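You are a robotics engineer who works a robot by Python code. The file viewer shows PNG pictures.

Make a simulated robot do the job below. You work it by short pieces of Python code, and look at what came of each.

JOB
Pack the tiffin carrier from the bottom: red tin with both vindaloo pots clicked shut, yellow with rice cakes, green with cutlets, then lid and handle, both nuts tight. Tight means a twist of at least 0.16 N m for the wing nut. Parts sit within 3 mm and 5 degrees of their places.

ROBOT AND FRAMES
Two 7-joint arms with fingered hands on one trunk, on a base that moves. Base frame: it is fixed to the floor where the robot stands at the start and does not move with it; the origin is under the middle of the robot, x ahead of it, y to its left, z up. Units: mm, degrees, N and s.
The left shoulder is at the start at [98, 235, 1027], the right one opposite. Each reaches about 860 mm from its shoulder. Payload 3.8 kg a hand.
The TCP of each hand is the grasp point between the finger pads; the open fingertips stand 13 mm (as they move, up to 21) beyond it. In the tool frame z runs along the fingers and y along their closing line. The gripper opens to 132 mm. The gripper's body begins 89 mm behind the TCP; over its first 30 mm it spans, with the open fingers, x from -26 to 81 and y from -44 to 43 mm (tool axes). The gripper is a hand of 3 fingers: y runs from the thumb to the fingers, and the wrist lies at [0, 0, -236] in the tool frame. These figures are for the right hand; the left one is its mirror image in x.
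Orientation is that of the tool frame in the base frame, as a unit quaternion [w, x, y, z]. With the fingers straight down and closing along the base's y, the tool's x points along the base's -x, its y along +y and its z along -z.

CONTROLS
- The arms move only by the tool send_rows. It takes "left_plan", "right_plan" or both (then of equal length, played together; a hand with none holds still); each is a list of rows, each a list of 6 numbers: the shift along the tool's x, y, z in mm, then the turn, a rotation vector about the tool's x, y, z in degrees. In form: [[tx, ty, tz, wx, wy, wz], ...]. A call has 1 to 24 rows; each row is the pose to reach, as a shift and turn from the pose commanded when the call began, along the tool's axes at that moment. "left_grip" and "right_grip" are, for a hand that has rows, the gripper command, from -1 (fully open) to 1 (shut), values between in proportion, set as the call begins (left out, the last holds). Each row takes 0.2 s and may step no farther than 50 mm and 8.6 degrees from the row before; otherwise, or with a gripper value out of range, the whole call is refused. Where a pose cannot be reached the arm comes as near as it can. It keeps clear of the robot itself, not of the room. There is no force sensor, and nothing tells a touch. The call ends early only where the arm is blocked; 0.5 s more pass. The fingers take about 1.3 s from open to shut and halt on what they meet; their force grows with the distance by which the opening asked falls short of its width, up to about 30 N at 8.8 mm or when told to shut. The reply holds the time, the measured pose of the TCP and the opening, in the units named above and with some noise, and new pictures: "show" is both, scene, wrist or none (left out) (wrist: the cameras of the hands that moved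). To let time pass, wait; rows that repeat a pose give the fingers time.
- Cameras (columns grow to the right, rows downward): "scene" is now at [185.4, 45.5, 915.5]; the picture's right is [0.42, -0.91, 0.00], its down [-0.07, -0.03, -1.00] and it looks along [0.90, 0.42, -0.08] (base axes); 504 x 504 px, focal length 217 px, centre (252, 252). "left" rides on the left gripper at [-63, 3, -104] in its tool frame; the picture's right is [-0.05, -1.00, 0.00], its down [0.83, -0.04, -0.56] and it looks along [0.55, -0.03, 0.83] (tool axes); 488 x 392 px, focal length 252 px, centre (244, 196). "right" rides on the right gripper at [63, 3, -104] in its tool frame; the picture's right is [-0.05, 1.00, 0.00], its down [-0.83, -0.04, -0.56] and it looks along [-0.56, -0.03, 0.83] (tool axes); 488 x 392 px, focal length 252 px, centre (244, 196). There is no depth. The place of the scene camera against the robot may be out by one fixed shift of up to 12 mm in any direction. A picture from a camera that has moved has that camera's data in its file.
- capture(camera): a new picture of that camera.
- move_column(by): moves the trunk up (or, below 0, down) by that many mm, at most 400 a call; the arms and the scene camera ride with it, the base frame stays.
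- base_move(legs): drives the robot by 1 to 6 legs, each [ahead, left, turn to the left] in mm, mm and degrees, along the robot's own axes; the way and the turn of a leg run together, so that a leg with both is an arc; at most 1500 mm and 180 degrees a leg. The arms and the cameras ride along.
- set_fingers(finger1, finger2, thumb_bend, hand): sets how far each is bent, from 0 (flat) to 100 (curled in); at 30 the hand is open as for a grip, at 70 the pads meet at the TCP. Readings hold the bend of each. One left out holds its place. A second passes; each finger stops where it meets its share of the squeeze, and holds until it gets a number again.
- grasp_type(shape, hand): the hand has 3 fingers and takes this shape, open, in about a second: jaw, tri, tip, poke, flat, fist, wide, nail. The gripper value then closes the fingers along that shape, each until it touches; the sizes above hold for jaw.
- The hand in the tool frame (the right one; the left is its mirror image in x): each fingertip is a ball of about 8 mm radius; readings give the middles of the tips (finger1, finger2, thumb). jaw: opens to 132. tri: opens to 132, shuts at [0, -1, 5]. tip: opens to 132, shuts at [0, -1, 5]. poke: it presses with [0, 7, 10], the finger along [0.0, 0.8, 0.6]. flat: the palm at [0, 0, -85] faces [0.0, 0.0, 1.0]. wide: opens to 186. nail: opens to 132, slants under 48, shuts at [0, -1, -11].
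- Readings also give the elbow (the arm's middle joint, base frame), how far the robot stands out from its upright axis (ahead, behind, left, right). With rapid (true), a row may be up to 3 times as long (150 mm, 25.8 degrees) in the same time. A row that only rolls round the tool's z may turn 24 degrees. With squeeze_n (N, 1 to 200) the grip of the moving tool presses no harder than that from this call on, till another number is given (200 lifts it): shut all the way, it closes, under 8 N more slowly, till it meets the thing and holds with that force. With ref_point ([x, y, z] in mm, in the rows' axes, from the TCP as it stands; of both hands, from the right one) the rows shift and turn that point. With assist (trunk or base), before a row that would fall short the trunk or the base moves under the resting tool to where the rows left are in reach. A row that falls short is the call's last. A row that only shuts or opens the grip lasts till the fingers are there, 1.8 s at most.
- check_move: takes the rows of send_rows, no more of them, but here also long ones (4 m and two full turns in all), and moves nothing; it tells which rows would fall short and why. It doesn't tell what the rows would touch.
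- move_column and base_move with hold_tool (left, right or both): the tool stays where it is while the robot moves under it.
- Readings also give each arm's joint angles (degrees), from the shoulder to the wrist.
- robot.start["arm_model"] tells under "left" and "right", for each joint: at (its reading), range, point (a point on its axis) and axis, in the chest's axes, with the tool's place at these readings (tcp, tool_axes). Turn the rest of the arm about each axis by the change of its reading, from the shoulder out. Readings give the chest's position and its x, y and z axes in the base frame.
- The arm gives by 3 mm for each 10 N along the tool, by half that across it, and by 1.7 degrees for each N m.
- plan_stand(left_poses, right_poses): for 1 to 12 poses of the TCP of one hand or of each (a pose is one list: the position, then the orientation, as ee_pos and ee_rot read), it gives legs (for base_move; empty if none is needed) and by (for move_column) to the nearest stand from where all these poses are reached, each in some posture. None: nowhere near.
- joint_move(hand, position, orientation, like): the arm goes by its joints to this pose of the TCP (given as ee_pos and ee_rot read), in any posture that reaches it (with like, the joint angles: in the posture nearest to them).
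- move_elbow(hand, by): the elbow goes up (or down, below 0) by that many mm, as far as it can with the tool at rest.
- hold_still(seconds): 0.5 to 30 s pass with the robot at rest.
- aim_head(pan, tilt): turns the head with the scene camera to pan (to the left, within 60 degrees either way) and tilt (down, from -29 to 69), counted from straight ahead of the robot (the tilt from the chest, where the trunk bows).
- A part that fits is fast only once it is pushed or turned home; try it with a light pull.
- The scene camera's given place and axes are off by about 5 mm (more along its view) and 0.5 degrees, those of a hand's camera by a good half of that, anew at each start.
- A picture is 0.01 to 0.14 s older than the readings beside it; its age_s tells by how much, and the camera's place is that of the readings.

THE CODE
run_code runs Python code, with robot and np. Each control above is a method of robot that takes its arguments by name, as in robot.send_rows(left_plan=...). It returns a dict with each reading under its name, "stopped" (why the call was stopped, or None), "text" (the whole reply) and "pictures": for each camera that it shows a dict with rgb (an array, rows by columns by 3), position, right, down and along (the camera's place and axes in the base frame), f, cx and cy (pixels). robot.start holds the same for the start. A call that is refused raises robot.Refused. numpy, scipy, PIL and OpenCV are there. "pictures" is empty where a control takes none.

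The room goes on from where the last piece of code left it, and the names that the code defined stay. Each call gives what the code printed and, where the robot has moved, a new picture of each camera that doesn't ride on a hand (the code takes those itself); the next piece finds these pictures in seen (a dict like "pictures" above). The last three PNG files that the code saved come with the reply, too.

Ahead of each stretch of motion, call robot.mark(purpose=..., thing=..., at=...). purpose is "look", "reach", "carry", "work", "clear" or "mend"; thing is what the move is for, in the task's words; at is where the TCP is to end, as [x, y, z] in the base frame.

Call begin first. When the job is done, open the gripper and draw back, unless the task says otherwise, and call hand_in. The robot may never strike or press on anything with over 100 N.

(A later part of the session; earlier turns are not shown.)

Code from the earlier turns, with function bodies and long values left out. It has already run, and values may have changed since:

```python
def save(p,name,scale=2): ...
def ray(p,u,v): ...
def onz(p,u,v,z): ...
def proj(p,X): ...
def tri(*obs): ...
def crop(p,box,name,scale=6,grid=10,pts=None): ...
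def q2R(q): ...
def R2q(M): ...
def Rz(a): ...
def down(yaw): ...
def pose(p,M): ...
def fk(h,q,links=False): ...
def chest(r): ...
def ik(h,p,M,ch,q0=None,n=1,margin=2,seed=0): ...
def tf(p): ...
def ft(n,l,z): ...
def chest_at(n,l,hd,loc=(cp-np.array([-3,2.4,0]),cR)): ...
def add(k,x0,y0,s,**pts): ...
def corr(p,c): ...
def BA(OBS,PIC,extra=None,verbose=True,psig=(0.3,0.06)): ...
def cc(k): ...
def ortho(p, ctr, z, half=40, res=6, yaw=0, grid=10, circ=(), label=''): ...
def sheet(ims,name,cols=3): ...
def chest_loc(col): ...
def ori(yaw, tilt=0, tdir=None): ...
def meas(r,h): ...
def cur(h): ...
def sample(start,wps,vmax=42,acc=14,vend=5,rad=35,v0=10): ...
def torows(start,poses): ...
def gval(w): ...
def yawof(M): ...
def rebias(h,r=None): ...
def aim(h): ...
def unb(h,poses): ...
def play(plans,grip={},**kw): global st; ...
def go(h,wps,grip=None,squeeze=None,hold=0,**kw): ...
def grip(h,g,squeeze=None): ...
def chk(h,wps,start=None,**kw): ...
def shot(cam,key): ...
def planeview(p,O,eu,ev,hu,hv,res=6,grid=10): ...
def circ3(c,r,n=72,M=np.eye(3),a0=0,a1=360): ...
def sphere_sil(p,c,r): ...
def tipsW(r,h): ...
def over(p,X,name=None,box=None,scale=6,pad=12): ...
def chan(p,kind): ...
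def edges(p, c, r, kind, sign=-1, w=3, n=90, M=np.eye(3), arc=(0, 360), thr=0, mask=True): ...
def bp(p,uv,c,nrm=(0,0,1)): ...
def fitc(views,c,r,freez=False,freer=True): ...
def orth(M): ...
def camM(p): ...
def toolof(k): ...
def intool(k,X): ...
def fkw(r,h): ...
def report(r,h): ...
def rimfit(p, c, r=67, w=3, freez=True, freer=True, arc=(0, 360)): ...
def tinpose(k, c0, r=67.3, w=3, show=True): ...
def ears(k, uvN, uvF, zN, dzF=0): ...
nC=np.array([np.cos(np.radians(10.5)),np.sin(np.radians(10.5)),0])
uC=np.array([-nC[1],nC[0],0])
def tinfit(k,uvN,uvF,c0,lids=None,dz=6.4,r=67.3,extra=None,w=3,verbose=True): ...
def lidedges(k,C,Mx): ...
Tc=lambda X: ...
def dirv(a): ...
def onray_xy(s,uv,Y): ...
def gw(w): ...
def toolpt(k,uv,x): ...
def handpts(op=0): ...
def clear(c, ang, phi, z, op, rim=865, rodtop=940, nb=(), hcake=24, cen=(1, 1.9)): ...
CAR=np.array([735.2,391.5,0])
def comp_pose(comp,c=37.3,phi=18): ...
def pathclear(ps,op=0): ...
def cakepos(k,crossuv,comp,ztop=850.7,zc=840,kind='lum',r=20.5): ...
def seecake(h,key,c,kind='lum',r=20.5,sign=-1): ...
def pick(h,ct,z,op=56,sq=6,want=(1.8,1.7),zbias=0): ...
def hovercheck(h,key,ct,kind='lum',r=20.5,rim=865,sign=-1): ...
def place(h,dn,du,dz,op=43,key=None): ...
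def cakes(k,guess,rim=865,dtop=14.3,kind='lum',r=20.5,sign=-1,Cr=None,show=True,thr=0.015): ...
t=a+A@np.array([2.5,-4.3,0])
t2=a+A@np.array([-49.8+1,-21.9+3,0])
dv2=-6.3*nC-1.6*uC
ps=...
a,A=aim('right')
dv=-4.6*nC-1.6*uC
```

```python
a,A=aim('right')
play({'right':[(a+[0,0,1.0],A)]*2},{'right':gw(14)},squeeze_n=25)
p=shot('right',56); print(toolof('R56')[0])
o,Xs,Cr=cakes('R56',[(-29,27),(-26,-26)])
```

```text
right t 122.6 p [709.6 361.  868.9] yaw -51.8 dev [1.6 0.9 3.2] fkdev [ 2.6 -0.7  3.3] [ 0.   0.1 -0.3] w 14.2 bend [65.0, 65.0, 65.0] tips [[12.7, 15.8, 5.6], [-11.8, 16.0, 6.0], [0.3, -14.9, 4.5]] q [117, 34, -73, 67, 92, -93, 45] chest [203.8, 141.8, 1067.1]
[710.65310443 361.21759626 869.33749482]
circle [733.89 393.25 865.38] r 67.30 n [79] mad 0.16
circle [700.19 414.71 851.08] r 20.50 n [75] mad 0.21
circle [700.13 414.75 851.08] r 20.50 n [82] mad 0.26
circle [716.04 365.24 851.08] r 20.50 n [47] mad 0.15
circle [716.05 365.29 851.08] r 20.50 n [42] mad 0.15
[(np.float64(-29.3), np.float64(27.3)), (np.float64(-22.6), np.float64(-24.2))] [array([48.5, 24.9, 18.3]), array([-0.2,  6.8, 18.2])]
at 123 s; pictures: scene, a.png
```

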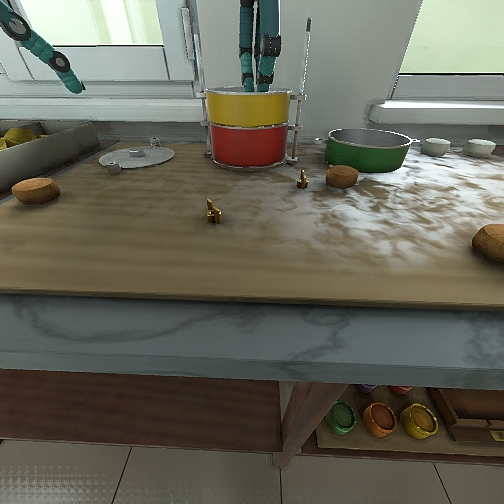

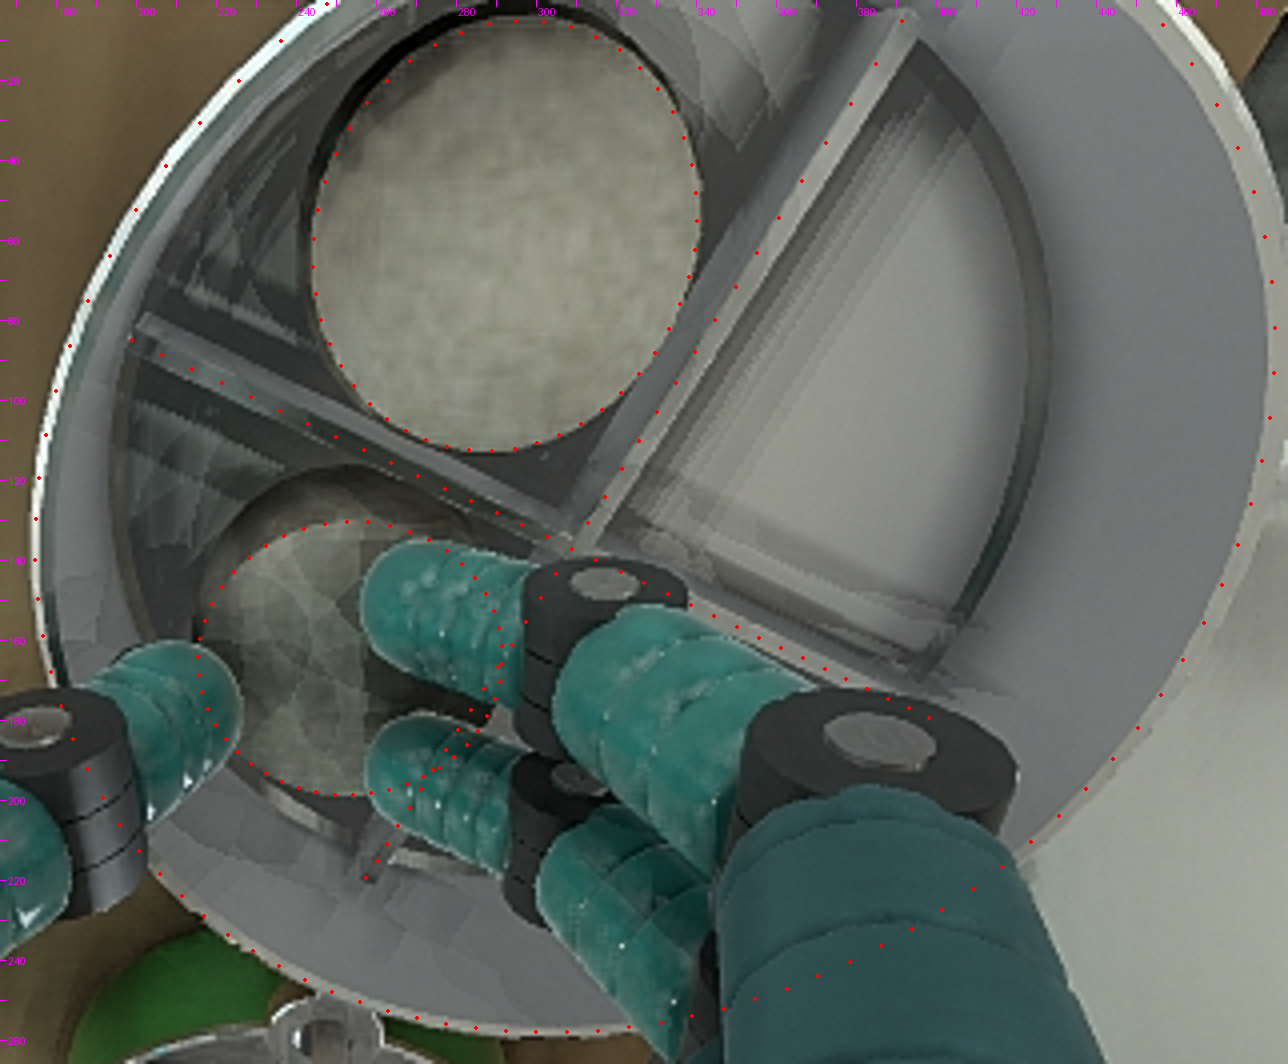

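```python
a,A=aim('right'); dv=-5.3*nC-3.6*uC
play({'right':[(a+dv*f+[0,0,1.5],A) for f in (0.25,0.5,0.75,1)]})
p=shot('right',57); print(toolof('R57')[0])
o,Xs,Cr=cakes('R57',[(-29,27),(-25,-26)])
```

```text
right t 123.9 p [705.9 358.4 869.6] yaw -51.8 dev [2.5 2.8 2.4] fkdev [2.4 2.1 1.9] [-0.1  0.  -0.3] w 11.8 bend [66.0, 66.0, 67.0] tips [[13.1, 15.3, 5.6], [-11.6, 14.6, 5.4], [-0.1, -12.9, 3.9]] q [117, 35, -73, 69, 92, -93, 46] chest [203.9, 142.9, 1066.3]
[707.22268827 357.65789334 870.50476129]
circle [736.08 390.62 865.89] r 67.30 n [78] mad 0.85
circle [704.01 411.7  851.59] r 20.50 n [85] mad 0.30
circle [704.02 411.66 851.59] r 20.50 n [90] mad 0.35
circle [716.17 360.39 851.59] r 20.50 n [34] mad 0.12
circle [716.05 360.3  851.59] r 20.50 n [34] mad 0.13
[(np.float64(-27.7), np.float64(26.5)), (np.float64(-25.2), np.float64(-26.2))] [array([44.5, 30.9, 18.8]), array([-3.4,  8.6, 18.9])]
at 124 s; pictures: scene, a.png
```

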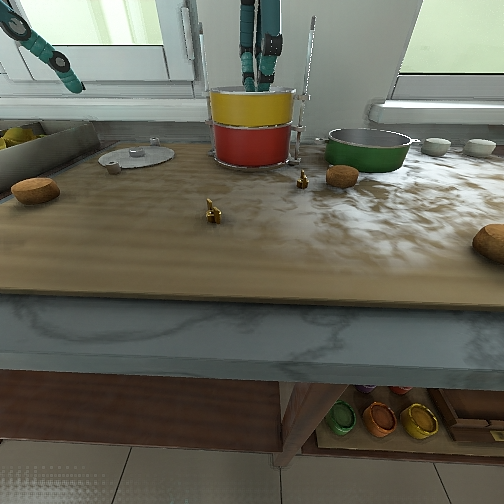

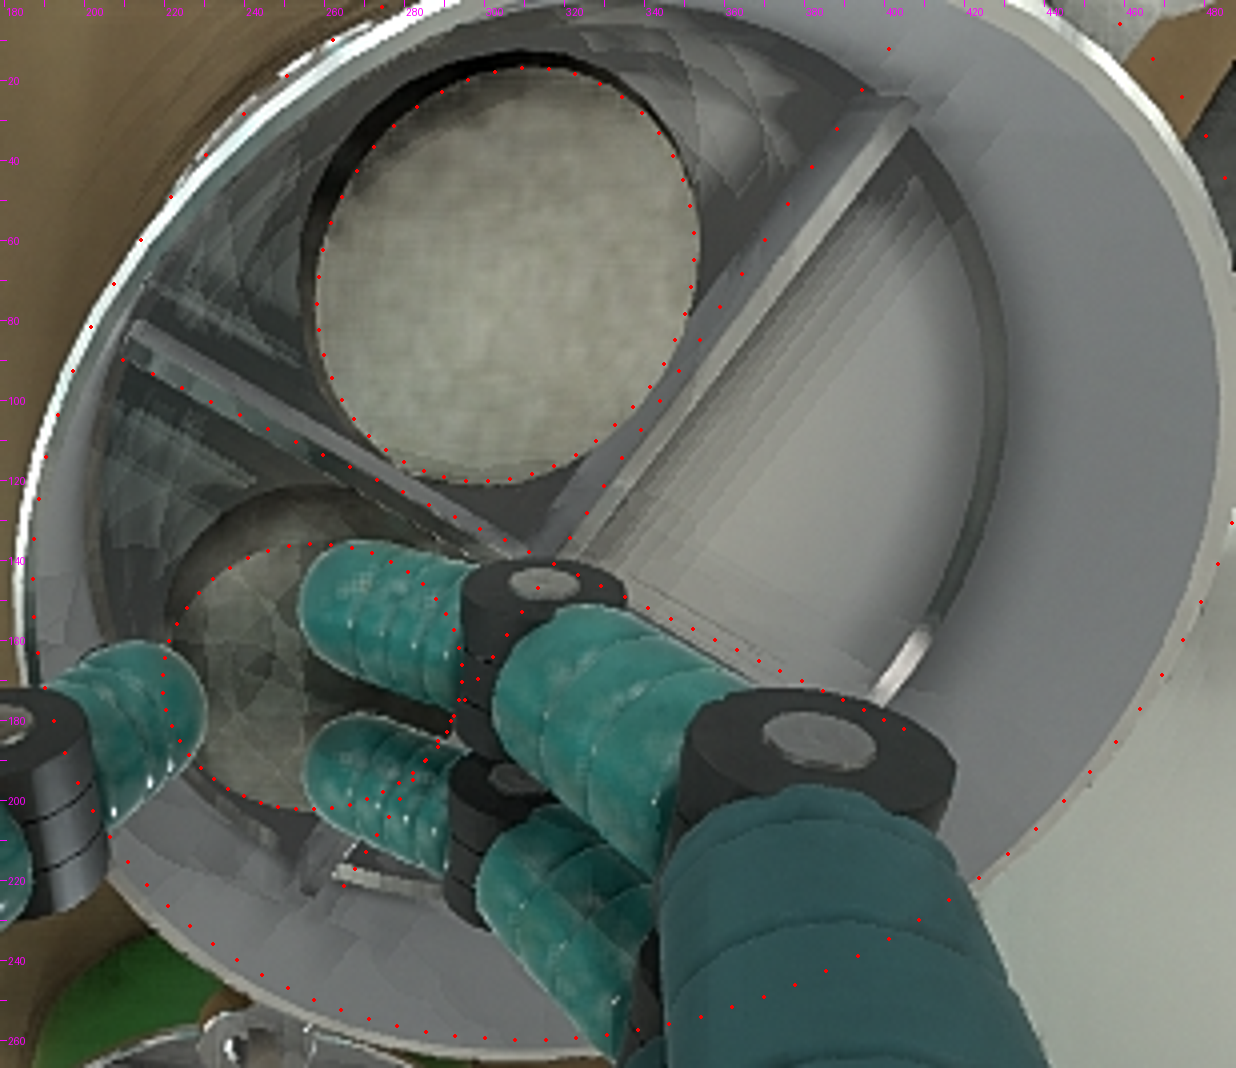

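```python
a,A=aim('right'); t=CAR+np.array([2,-3,0])+16*nC-4*uC+[0,0,885]
robot.mark(purpose='mend',thing='rice cake',at=[float(t[0]),float(t[1]),858])
go('right',[(a+[1,1,18],A),(t,A)],vmax=16,v0=5,acc=5,vend=3,rad=8)
p=shot('right',58); s=shot('scene',58); print(toolof('R58')[0]); save(p,'a.png')
Cr,_=fitc([(p,rimfit(p,np.array([738,388,865.5]),w=5))],np.array([738,388,865.5]),67.3,freer=False,freez=True)
ortho(p,Cr,Cr[2]-26.2,95,5.5,10.5,circ=[66]).save('b.png'); crop(s,(180,0,330,180),'c.png',6)
```

```text
right t 126.3 p [754.4 387.5 884.2] yaw -51.8 dev [ 0.7  0.  -0.8] fkdev [ 1.   1.2 -0.3] [-0.4  0.5 -0.3] w 13.3 bend [66.0, 66.0, 66.0] tips [[13.1, 15.3, 5.6], [-11.6, 14.6, 5.4], [-0.2, -16.3, 3.5]] q [121, 23, -74, 39, 92, -94, 29] chest [203.4, 142.6, 1066.6]
[755.08088436 388.54902267 884.54040898]
circle [736.06 385.69 866.66] r 67.30 n [102] mad 0.07
at 126 s; pictures: scene, a.png, b.png, c.png
```

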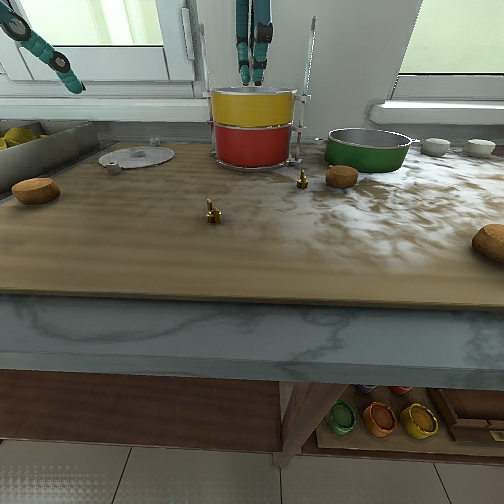

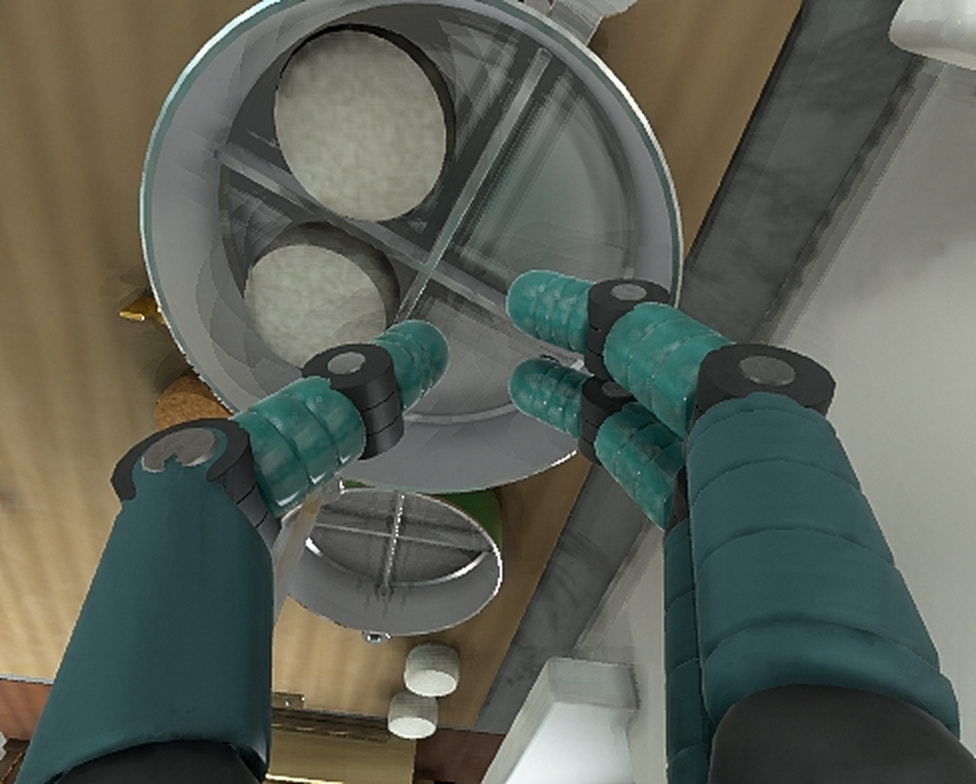

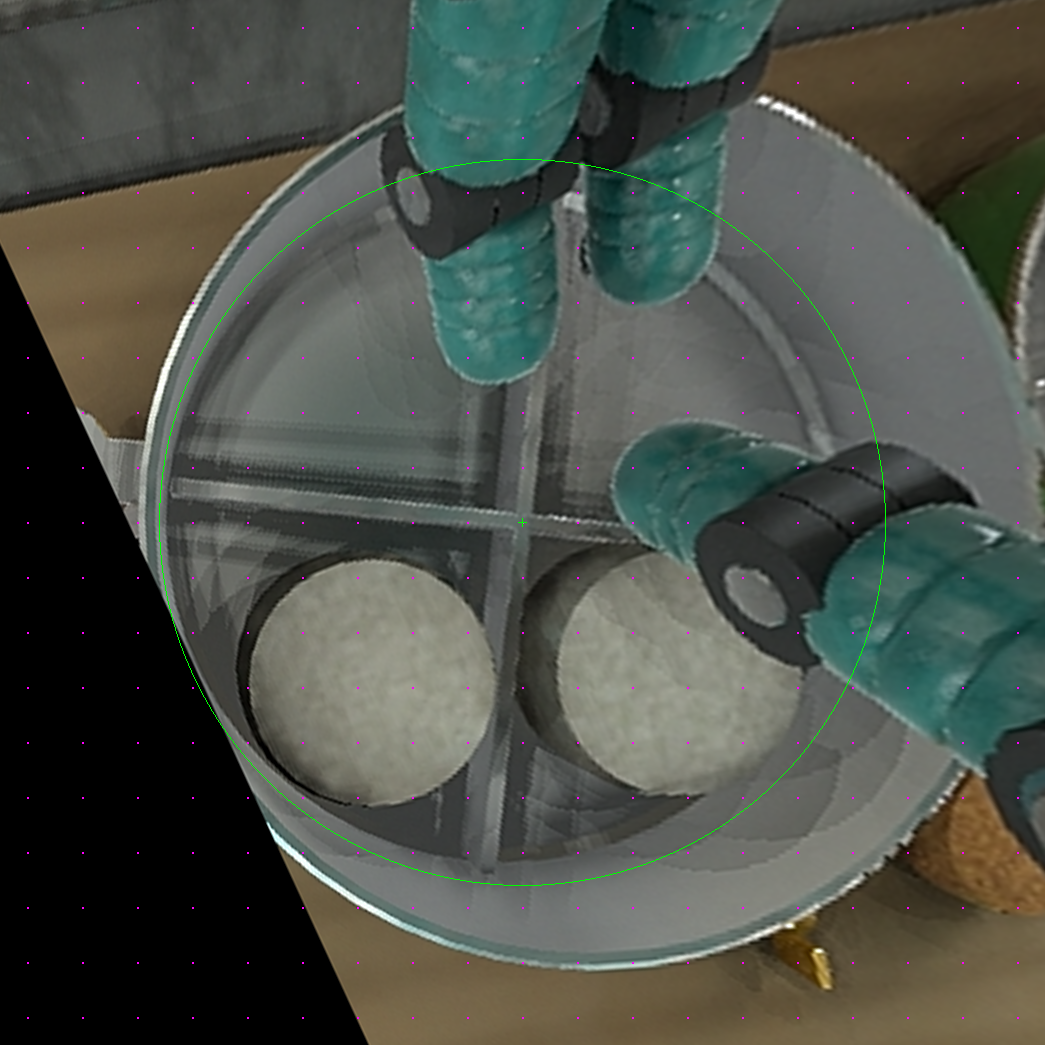

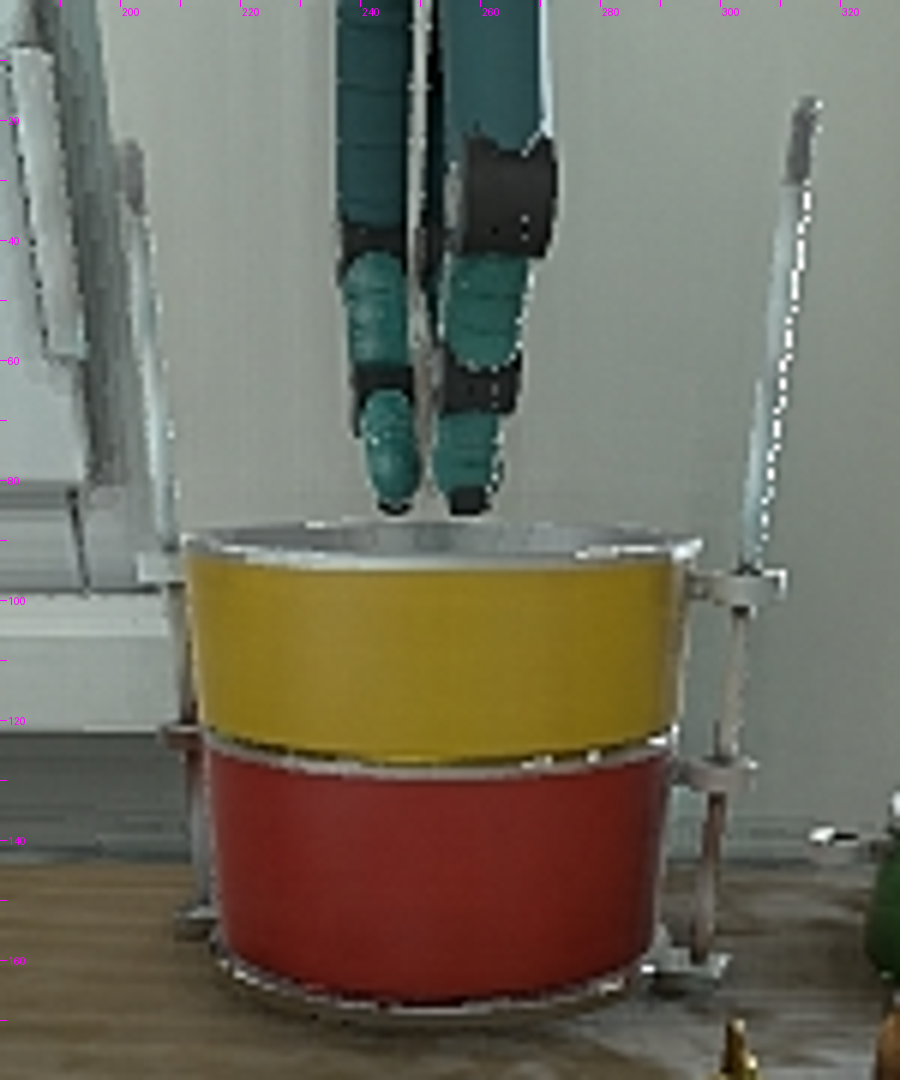

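```python
def setcar(ang,c=None):
    global nC,uC,CA,CAR
    CA=ang; nC=dirv(ang); uC=dirv(ang+90)
    if c is not None: CAR=np.array([c[0],c[1],0.])
def comp_pose(comp,c=38.3,phi=17):
    yaw={45:45+phi,135:-45-phi,225:-135+phi,315:135-phi}[comp]+CA
    return CAR+c*dirv(CA+comp),yaw
print(np.degrees(np.arctan2(487-530,610-175)),np.degrees(np.arctan2(535-490,870-380)))
setcar(5.1,(735.3,385.0))
o,Xs,Cr=cakes('R58',[(-29,27),(-23,-25)],rim=866,dtop=14)
```

```text
-5.645380578004988 5.247138901616438
circle [736.07 385.67 866.68] r 67.30 n [107] mad 0.10
circle [703.99 410.09 852.68] r 20.50 n [89] mad 0.06
circle [703.99 410.09 852.68] r 20.50 n [90] mad 0.10
circle [715.05 360.   852.68] r 20.50 n [77] mad 0.11
circle [715.05 359.98 852.68] r 20.50 n [78] mad 0.12
[(np.float64(-29.8), np.float64(27.2)), (np.float64(-23.2), np.float64(-23.7))] [array([ 48.5, -26.5,  32.2]), array([  2.3, -48.8,  32.3])]
at 126 s; pictures: a.png
```

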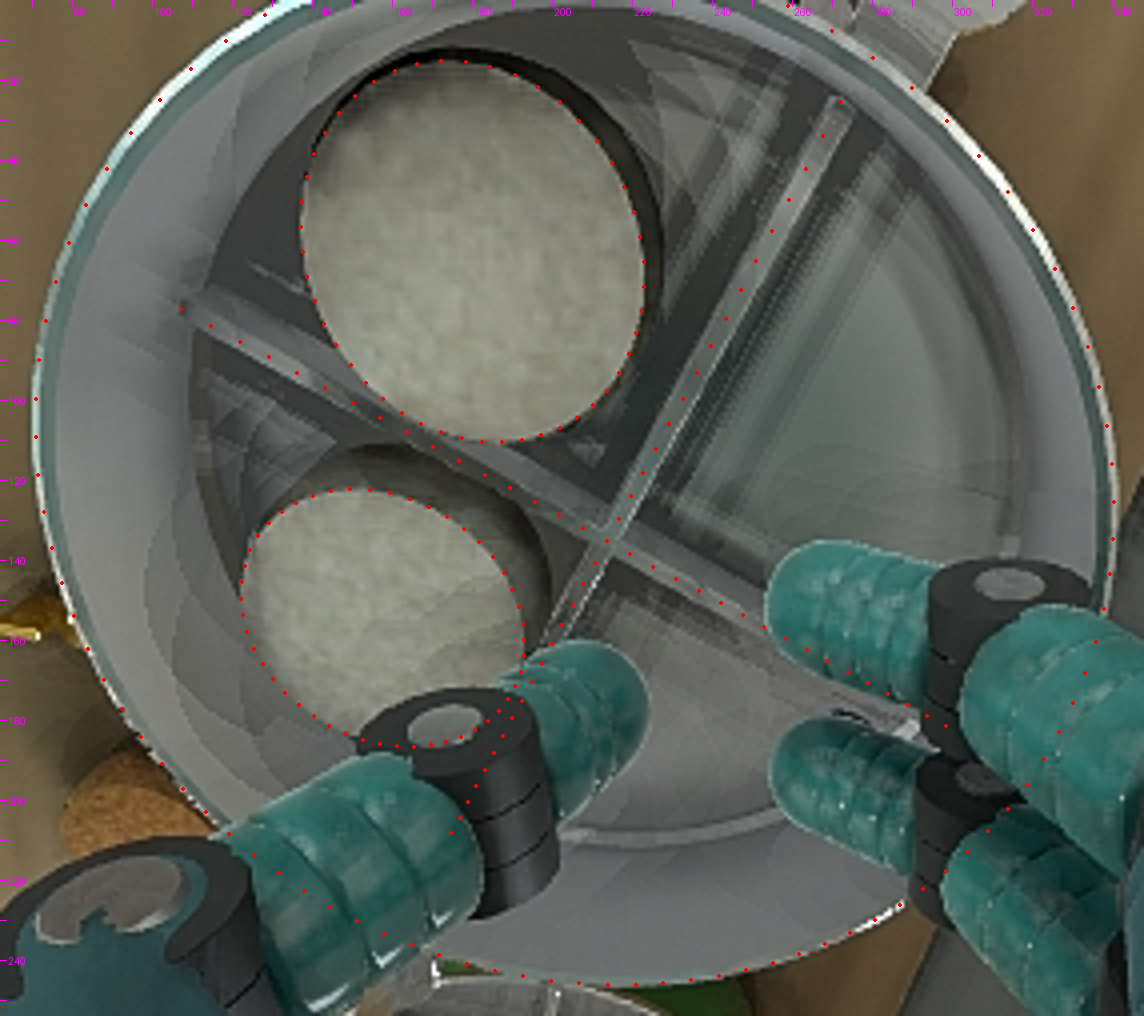

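```python
a,A=aim('right'); t=a+A@np.array([4.8,0,0]); t[2]=860.3; dv=dirv(CA+220)
robot.mark(purpose='mend',thing='rice cake',at=[float(x) for x in t+8*dv])
ps=sample((a,A),[(t+[0,0,12],A),(t,A)],vmax=9,v0=5,vend=3,rad=4)+[(t+dv*d,A) for d in (2.5,5,7.5)]
play({'right':ps})
p=shot('right',59); print(toolof('R59')[0])
o,Xs,Cr=cakes('R59',[(-29,27),(-25,-25)],rim=866,dtop=14)
```

```text
right t 128.0 p [745.3 386.5 859.2] yaw -51.8 dev [-0.1  0.6 -1.1] fkdev [ 1.2  0.5 -0.8] [-0.3  0.4 -0.3] w 13.3 bend [66.0, 66.0, 66.0] tips [[13.1, 15.3, 5.6], [-11.6, 14.6, 5.4], [-0.2, -16.3, 3.5]] q [118, 25, -74, 45, 91, -92, 33] chest [203.4, 142.5, 1066.6]
[746.73469897 387.24796387 859.89410004]
circle [736.25 386.3  866.65] r 67.30 n [131] mad 0.21
circle [704.33 410.48 852.65] r 20.50 n [89] mad 0.10
circle [704.34 410.47 852.65] r 20.50 n [89] mad 0.10
circle [713.06 357.77 852.65] r 20.50 n [50] mad 0.31
circle [712.98 357.55 852.65] r 20.50 n [53] mad 0.18
[(np.float64(-29.6), np.float64(26.9)), (np.float64(-25.7), np.float64(-26.6))] [array([ 44.5, -18.8,   7.4]), array([ -2.4, -44.8,   7.6])]
at 128 s; pictures: scene, a.png
```

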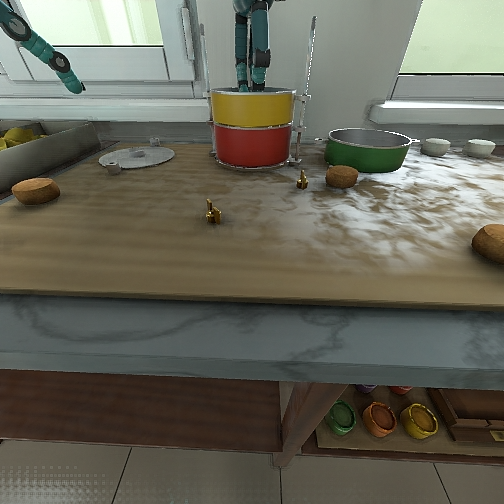

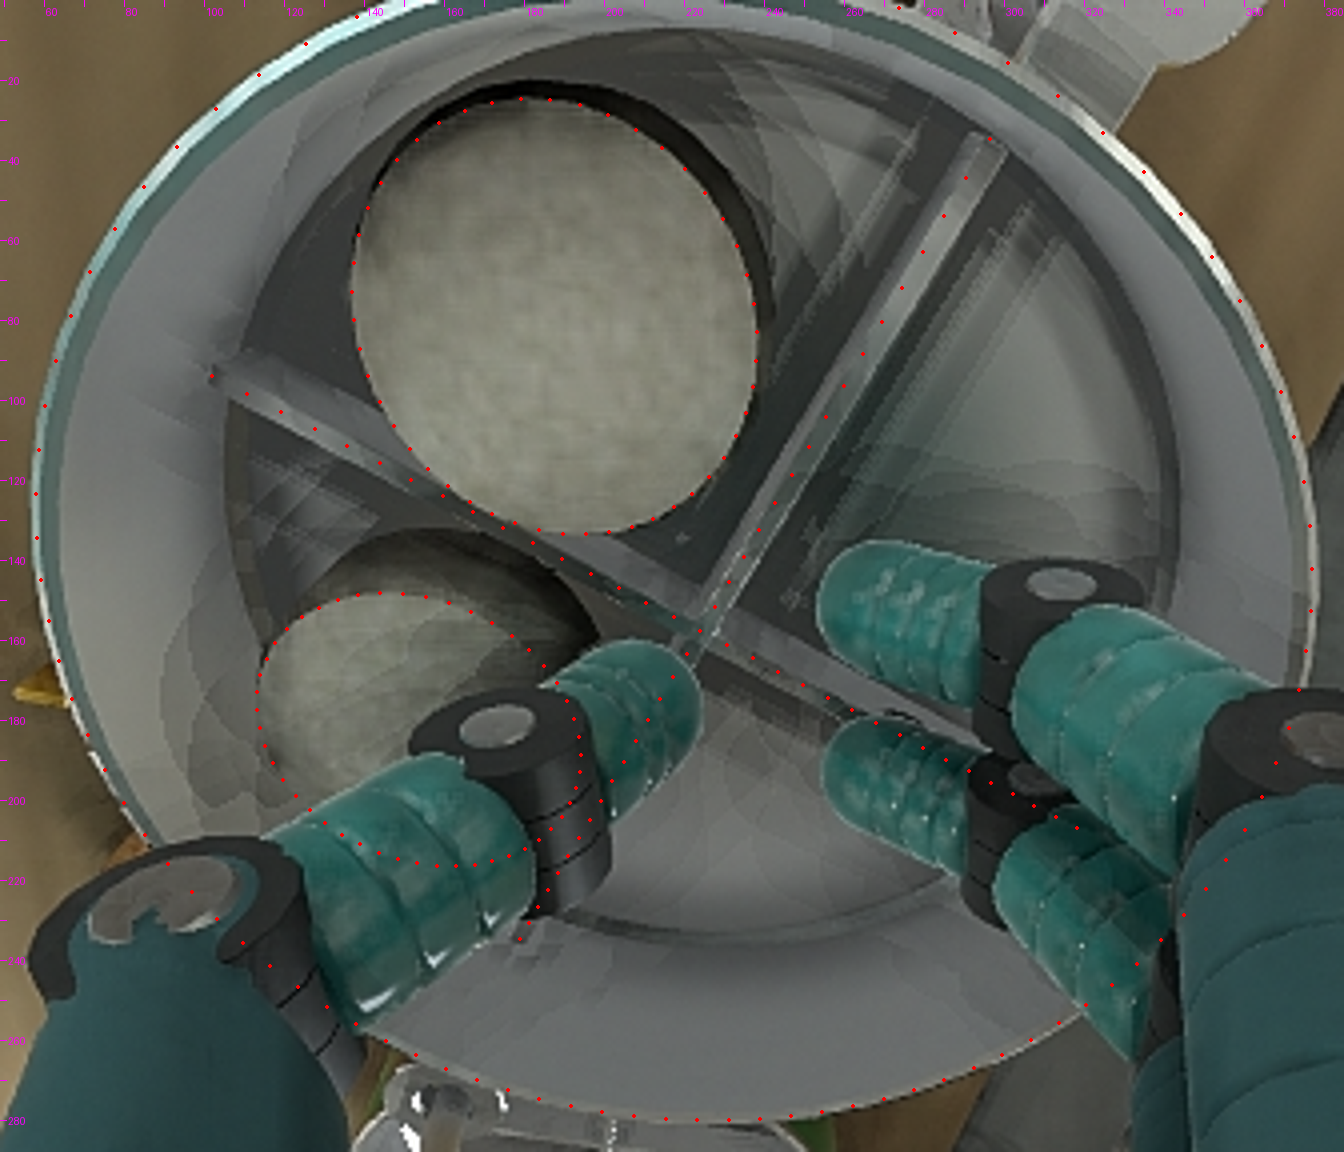

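```python
a,A=aim('right')
X,yaw=comp_pose(45); Mp=ori(yaw,7,50); M=Rz(55-yaw)@Mp; print(X,yaw)
g=np.array([926,70,781.3])-M@np.array([1.8,1.7,3.5])
b=a-1.6*nC
wps=[(b+[2,2,4],A,2),(np.r_[b[:2],972],down(-35),25),((800,240,972),Rz(-40)@M,50),(g-M[:,2]*75,M,25),(g-M[:,2]*30,M)]
ps=[(b,A)]+sample((b,A),wps,vmax=44,v0=6,vend=4)
def pathclear(ps,op=0,cake=0):
    HP,HR=handpts(op); m=1e9
    if cake: HP=np.vstack([HP,circ3([1.5,1.7,cake],22.5,16)]);HR=np.r_[HR,np.zeros(16)]
    rods=[CAR[:2]+sg*82*uC[:2] for sg in (1,-1)]
    for i in range(len(ps)-1):
        for f in np.linspace(0,1,6):
            p_=ps[i][0]*(1-f)+ps[i+1][0]*f; X=p_+HP@ps[i][1].T
            for r_ in rods: m=min(m,(np.hypot(np.linalg.norm(X[:,:2]-r_,axis=1),np.maximum(X[:,2]-940,0))-3-HR).min())
    return round(float(m),1)
print(pathclear(ps,-10)); chk('right',wps)
robot.mark(purpose='reach',thing='rice cake',at=[float(x) for x in g])
play({'right':ps})
c,ct=seecake('right',60,[926,70,781.5])
```

```text
[759.86752089 414.38242531   0.        ] 67.1
22.8
20 rows; max err 0.0 end q [ 100.   66.  -70.   60.   91.  -80. -103.] min [ 100.   25.  -74.   41.   90. -102. -103.] max [128.  68. -69.  75.  94. -80.  32.]
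every row is in reach
right fingertips at the last pose, as now bent (base frame): [[906.0, 66.0, 807.0], [920.0, 86.0, 809.0], [938.0, 58.0, 811.0]]
right t 132.5 p [925.1  66.9 814.6] yaw 54.9 dev [-0.1 -1.1 -0.2] fkdev [ 0.5 -0.1 -0.1] [-0.   0.3 -0. ] w 13.3 bend [66.0, 66.0, 66.0] tips [[13.1, 15.3, 5.6], [-11.6, 14.6, 5.4], [-0.2, -16.3, 3.5]] q [99, 65, -69, 59, 91, -80, -104] chest [203.2, 143.0, 1069.5]
circle [924.45  67.4  781.5 ] r 20.50 n [50] mad 0.17
circle [924.41  67.46 781.5 ] r 20.50 n [59] mad 0.17
tool [ 3.94  1.35 33.18] [924.7  67.5 814.9]
at 133 s; pictures: scene, a.png
```

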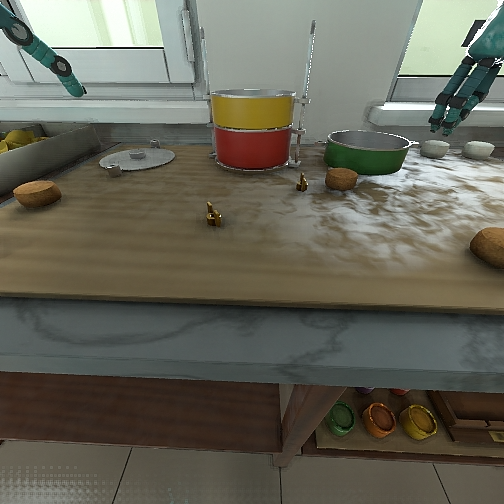

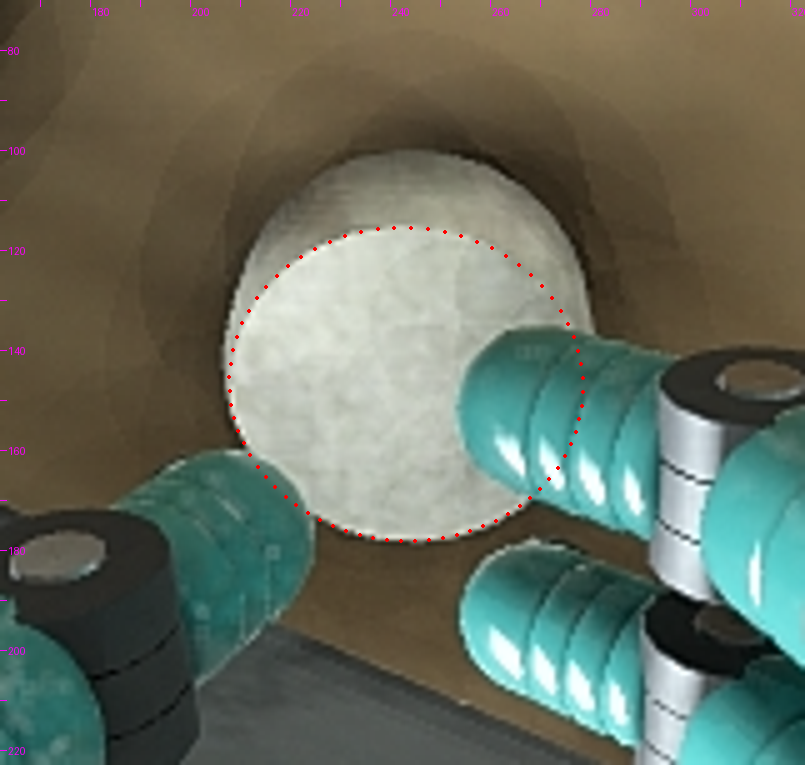

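```python
def pick(h,ct,key,top=2.2,op=56,sq=6,want=(1.8,1.7),ztop=781.5,slow=(1,3,6)):
    a,A=aim(h); d=np.array([ct[0]-want[0],ct[1]-want[1],ct[2]-top]); t=a+A@d
    lat=A@np.r_[d[:2],0]; z=A[:,2]
    ps=[(a+lat*min(1,(i+1)/len(slow))+z*s_,A) for i,s_ in enumerate(slow)]
    ps+=sample(ps[-1],[(t,A)],vmax=8,v0=5,acc=3,vend=2.5)
    r=play({h:ps},{h:gw(op)})
    p=shot(h,key); zs=np.mean([toolof(h[0].upper()+str(key))[0][2],r[h+'_ee_pos'][2],fkw(r,h)[2]]); err=zs-(ztop+top)
    print('z',zs.round(1),'err',err.round(1))
    if err>1.2:
        a,A=aim(h); play({h:[(a-[0,0,err+0.3],A)]})
    grip(h,1,squeeze=sq)
pick('right',ct,61)
c,ct=seecake('right',62,np.r_[c[:2],781.5])
```

```text
right t 134.4 p [926.   67.2 783.4] yaw 54.7 dev [-1.2 -1.2 -0.4] fkdev [-0.3 -0.1 -0.6] [-0.2  0.2 -0.2] w 55.3 bend [53.0, 53.0, 53.0] tips [[12.3, 36.2, 6.1], [-11.9, 36.0, 6.3], [0.4, -37.1, 3.3]] q [97, 64, -69, 57, 90, -77, -104] chest [203.1, 143.1, 1069.5]
z 783.2 err -0.5
right t 135.6 p [926.1  67.2 783.6] yaw 54.8 dev [-1.1 -1.2 -0.2] fkdev [-0.3 -0.2 -0.7] [-0.1  0.2 -0.1] w 37.8 bend [59.0, 59.0, 58.0] tips [[12.0, 26.0, 4.3], [-12.2, 26.2, 4.3], [-0.2, -28.6, 4.4]] q [97, 64, -69, 57, 90, -77, -104] chest [203.2, 143.0, 1069.5]
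circle [925.33  66.4  781.5 ] r 20.50 n [61] mad 0.17
circle [925.35  66.32 781.5 ] r 20.50 n [66] mad 0.15
tool [ 1.67 -0.34  1.76] [925.9  67.7 783.4]
at 136 s; pictures: scene, a.png
```

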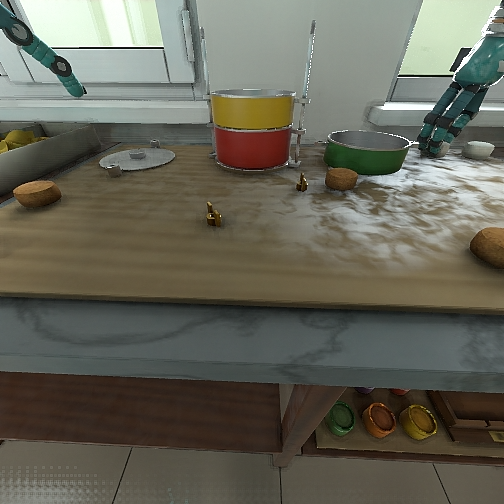

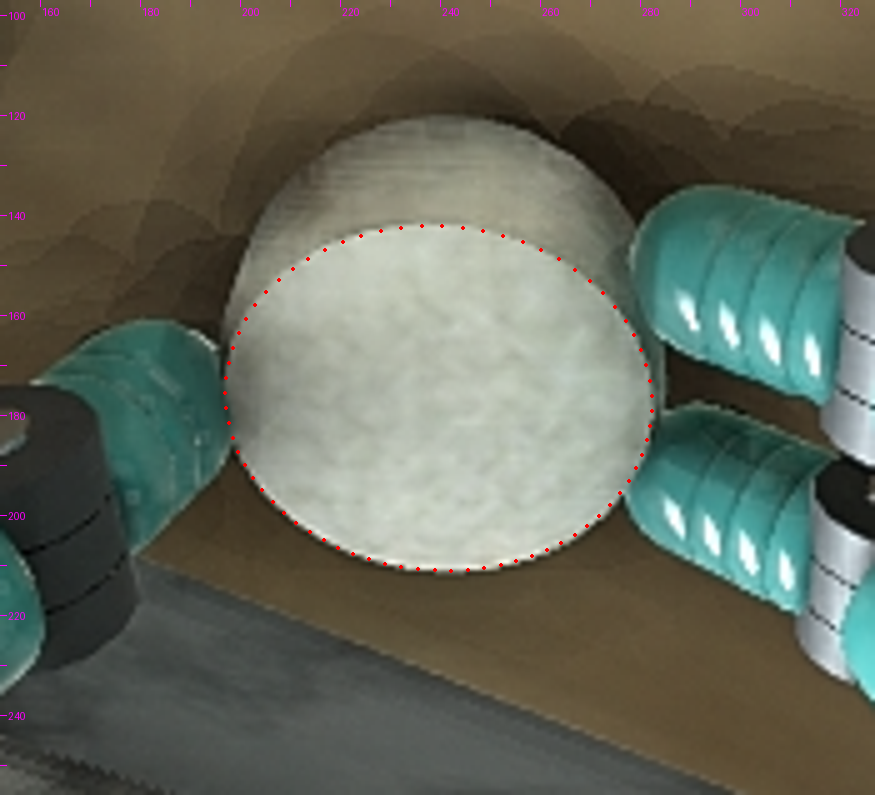

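```python
def clear2(T,M,op,rim=866,nb=(),hcake=24.5):
    HP,HR=handpts(op); Xw=np.array(T)+HP@M.T; d=Xw-CAR; X=np.c_[d@nC,d@uC,Xw[:,2]]
    r=np.linalg.norm(X[:,:2],axis=1)
    wall=np.where(X[:,2]<rim,66-r,np.hypot(np.maximum(np.abs(r-67)-1,0),X[:,2]-rim))-HR
    rod=np.min([np.hypot(np.linalg.norm(X[:,:2]-[0,sy],axis=1),np.maximum(X[:,2]-940,0))-3-HR for sy in (82,-82)])
    fl=rim-38.5
    n=min([(np.hypot(np.maximum(np.linalg.norm(X[:,:2]-38.5*dirv(a)[:2],axis=1)-21.5,0),np.maximum(X[:,2]-(fl+hcake),0))-HR).min() for a in nb] or [99])
    return [round(float(v),1) for v in (wall.min(),rod,n)]
ctool=np.array([1.67,-0.3,1.8])
t=X-Mp@ctool; t[2]=0
for z in (862,864,866,868): print(z,clear2(t+[0,0,z],Mp,0,nb=(135,225)),clear2(t+[0,0,z],Mp,3,nb=(135,225)))
a,A=aim('right')
robot.mark(purpose='carry',thing='rice cake',at=[float(t[0]),float(t[1]),867])
wps=[(a+[-5,3,70],A,30),((810,250,983),Mp,50),(t+[0,-15,983],Mp,35),(t+[0,0,886],Mp)]
ps=sample(aim('right'),wps,vmax=38,acc=9,v0=6,vend=3); print(pathclear(ps,0,27)); chk('right',wps)
```

```text
862 [-3.3, 10.8, -2.5] [-4.6, 10.7, -4.4]
864 [-3.3, 10.8, -1.2] [-4.6, 10.7, -2.7]
866 [0.4, 10.8, 0.3] [0.0, 10.7, -0.9]
868 [2.4, 10.8, 2.0] [0.7, 10.7, 1.0]
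10.8
18 rows; max err 0.0 end q [120.  24. -72.  44.  87. -88. -86.] min [  97.   24.  -72.   44.   87.  -98. -104.] max [126.  67. -67.  71.  93. -78. -86.]
every row is in reach
right fingertips at the last pose, as now bent (base frame): [[733.0, 415.0, 878.0], [742.0, 437.0, 881.0], [787.0, 405.0, 882.0]]
at 136 s; pictures: scene
```

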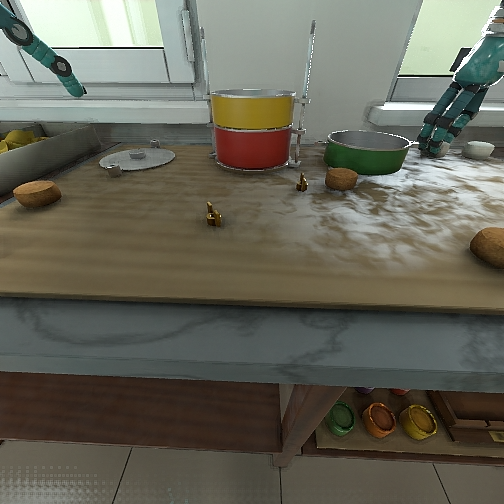

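```python
play({'right':ps})
def hover(h,key,ctool,rim=866,kind='lum',r=20.5,sign=-1,thr=0.015):
    p=shot(h,key); k=h[0].upper()+str(key); tp,tM=toolof(k); c=tp+tM@np.array(ctool)
    C,rr=fitc([(p,edges(p,c,r,kind,sign=sign,thr=thr,w=3))],c,r,freer=False)
    c0=CAR+[0,0,rim]; Cr,_=fitc([(p,rimfit(p,c0,w=4))],c0,67.3,freer=False,freez=True)
    d=C-Cr; print('cake tool',intool(k,C).round(2),'vs tin n %.1f u %.1f'%(d@nC,d@uC),'tcp above rim %.1f'%(tp[2]-Cr[2]))
    cr=[Cr-[0,0,26.2]+t_*v for v in (nC,uC) for t_ in np.arange(-64,65,4)]
    over(p,[circ3(C,r,48),np.array(cr),circ3(Cr,67.3,90)],'a.png',scale=3,pad=8)
    return d@nC,d@uC,tp[2]-Cr[2]
hn,hu,hz=hover('right',63,ctool+[0.3,0,0.5])
```

```text
right t 140.3 p [762.5 414.4 886.5] yaw 66.9 dev [ 2.4 -1.5  0.5] fkdev [ 2.4 -0.4  0.5] [-0.2  0.3 -0.1] w 37.0 bend [59.0, 59.0, 59.0] tips [[12.0, 26.0, 4.3], [-12.2, 26.2, 4.3], [-0.2, -28.6, 4.4]] q [120, 23, -72, 42, 87, -88, -87] chest [203.1, 143.2, 1069.0]
circle [761.04 415.1  883.03] r 20.50 n [69] mad 0.12
circle [736.55 381.47 866.06] r 67.30 n [70] mad 0.05
cake tool [1.04 0.03 2.39] vs tin n 27.4 u 31.3 tcp above rim 19.5
at 140 s; pictures: scene, a.png
```

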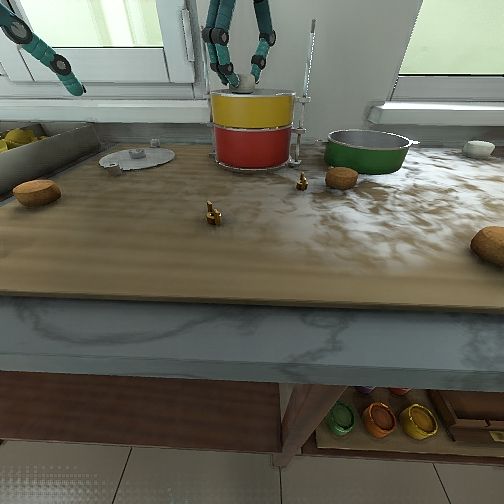

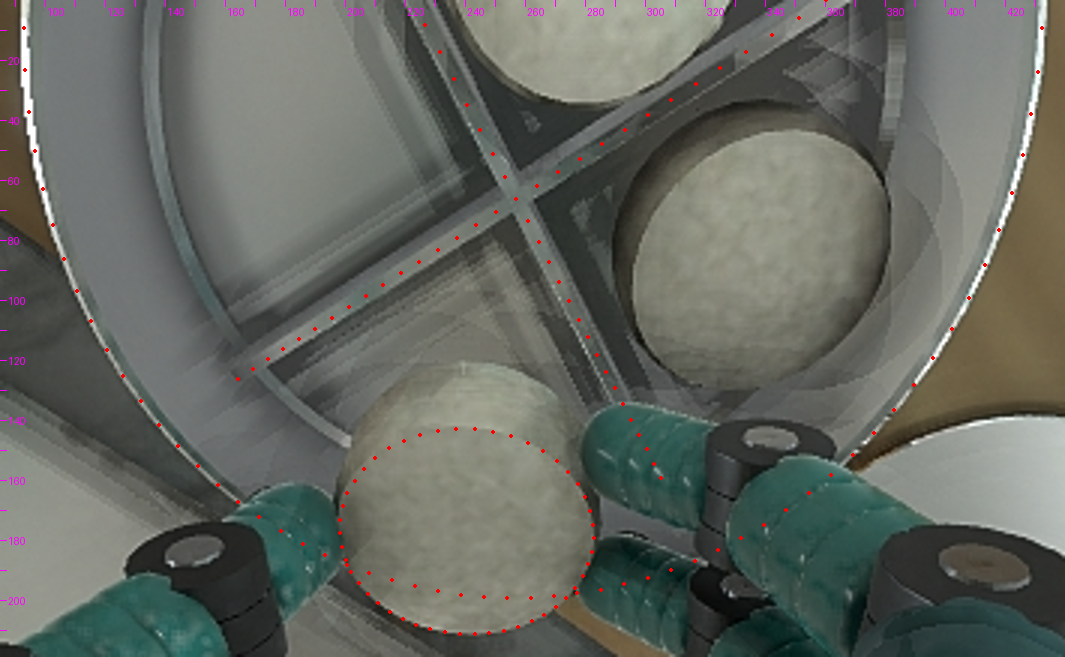

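```python
p=place('right',-0.7,-4.7,17.3,op=44,key=64)
o,Xs,Cr=cakes('R64',[(27,27),(-29,27)],rim=866,dtop=14)
```

```text
right t 141.5 p [760.3 410.7 867.3] yaw 66.9 dev [ 0.5 -0.4 -1.4] fkdev [ 0.7  0.9 -1.1] [-0.2  0.3 -0.1] w 37.0 bend [59.0, 59.0, 59.0] tips [[12.0, 26.0, 4.3], [-12.2, 26.2, 4.3], [-0.2, -28.6, 4.4]] q [118, 24, -72, 46, 86, -87, -86] chest [203.1, 143.2, 1069.0]
right t 142.5 p [760.3 410.8 867.5] yaw 66.9 dev [ 0.5 -0.3 -1.2] fkdev [ 1.4 -0.1 -0.8] [-0.2  0.3 -0.1] w 43.2 bend [57.0, 57.0, 57.0] tips [[11.9, 29.1, 4.8], [-12.4, 30.4, 5.0], [0.1, -31.0, 3.6]] q [118, 24, -72, 46, 86, -87, -86] chest [203.1, 143.2, 1069.0]
circle [736.34 383.42 864.9 ] r 67.30 n [68] mad 0.28
circle [758.69 413.04 850.9 ] r 20.50 n [85] mad 0.38
circle [758.71 413.05 850.9 ] r 20.50 n [86] mad 0.29
circle [704.75 406.85 850.9 ] r 20.50 n [68] mad 0.14
circle [704.73 406.85 850.9 ] r 20.50 n [76] mad 0.18
[(np.float64(24.9), np.float64(27.5)), (np.float64(-29.4), np.float64(26.2))] [array([ 1.4,  3.3, 17. ]), array([28. , 50.5, 12.6])]
at 143 s; pictures: scene, a.png
```

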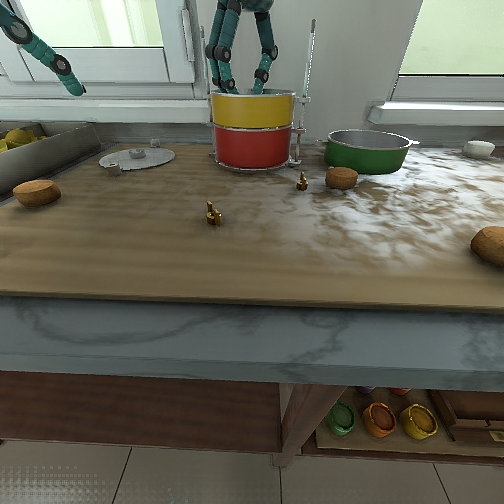

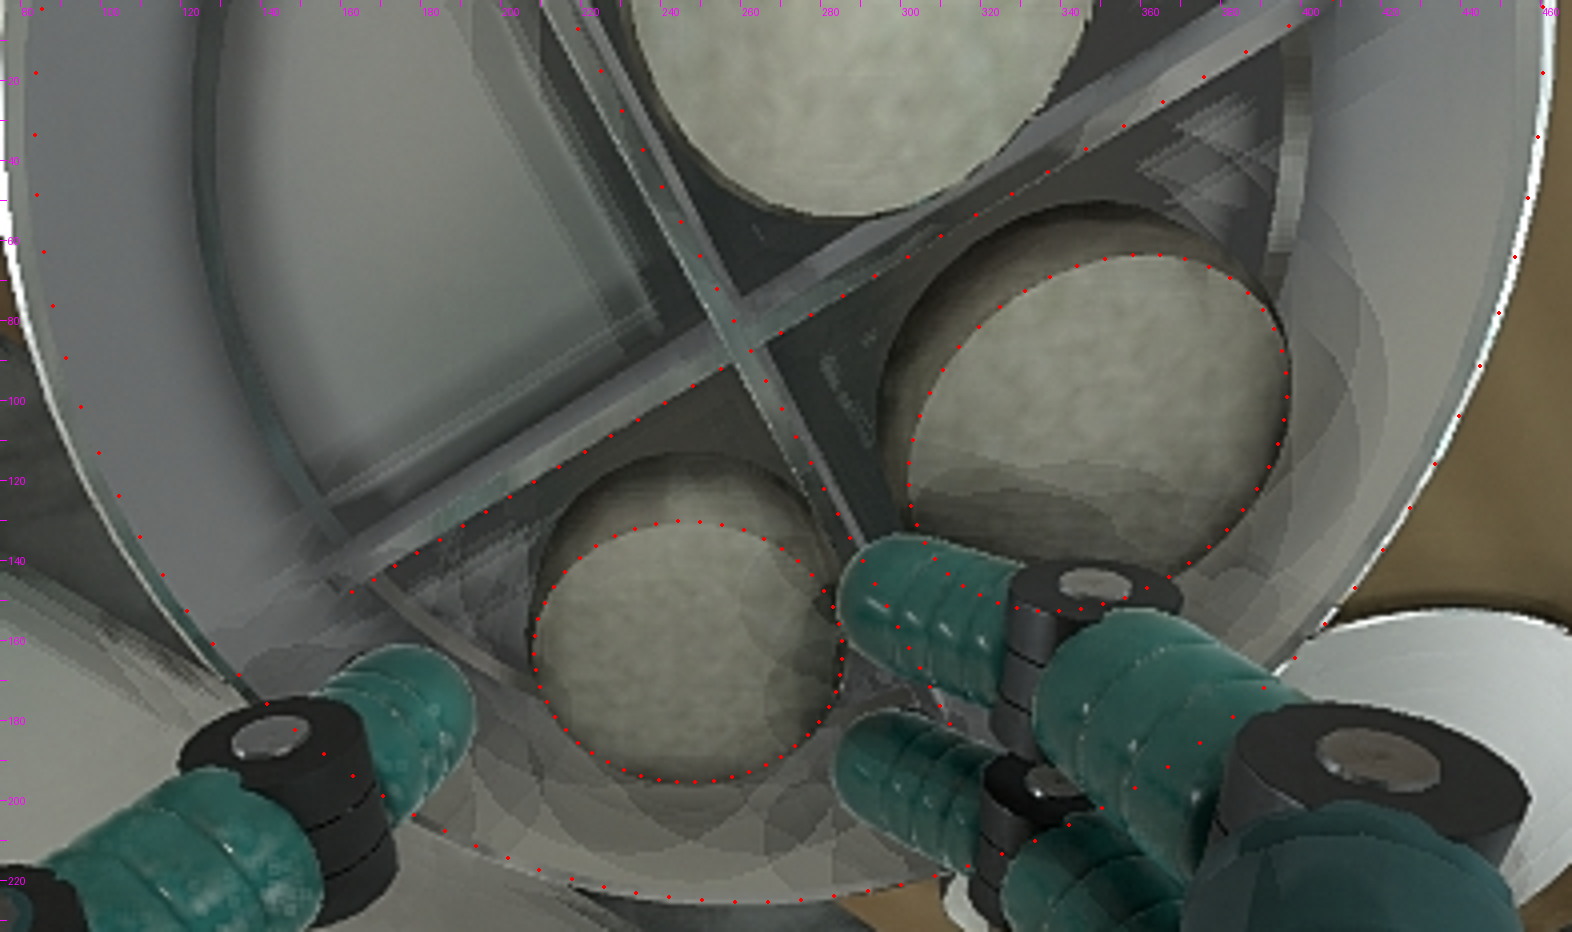

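```python
Xr,e=tri((cc('R1'),229.3,243.7),(cc('R2'),53.5,128),(cc('R0'),228.3,281.3)); print(Xr,e,tf(Xr))
a,A=aim('right'); X,yaw=comp_pose(315); Mp=down(yaw); M=down(58)
g=np.array([951,-8,781.5])-M@np.array([1.8,1.7,2.5])
wps=[(np.r_[a[:2],972],A,25),((830,220,972),ori(60,4,40),50),(g+[0,0,80],M,25),(g+[0,0,30],M)]
ps=sample((a,A),wps,vmax=44,v0=6,vend=4); print(pathclear(ps,3)); chk('right',wps)
```

```text
[ 822.8 -139.5  803.3] [0.9, 0.8, 1.3] [ 708. -443.]
15.1
19 rows; max err 0.0 end q [ 102.   60.  -70.   34.   91.  -88. -126.] min [ 102.   25.  -71.   34.   87.  -99. -126.] max [127.  64. -67.  65.  92. -88. -85.]
every row is in reach
right fingertips at the last pose, as now bent (base frame): [[922.0, -4.0, 809.0], [934.0, 17.0, 809.0], [979.0, -25.0, 810.0]]
at 143 s; pictures: scene
```

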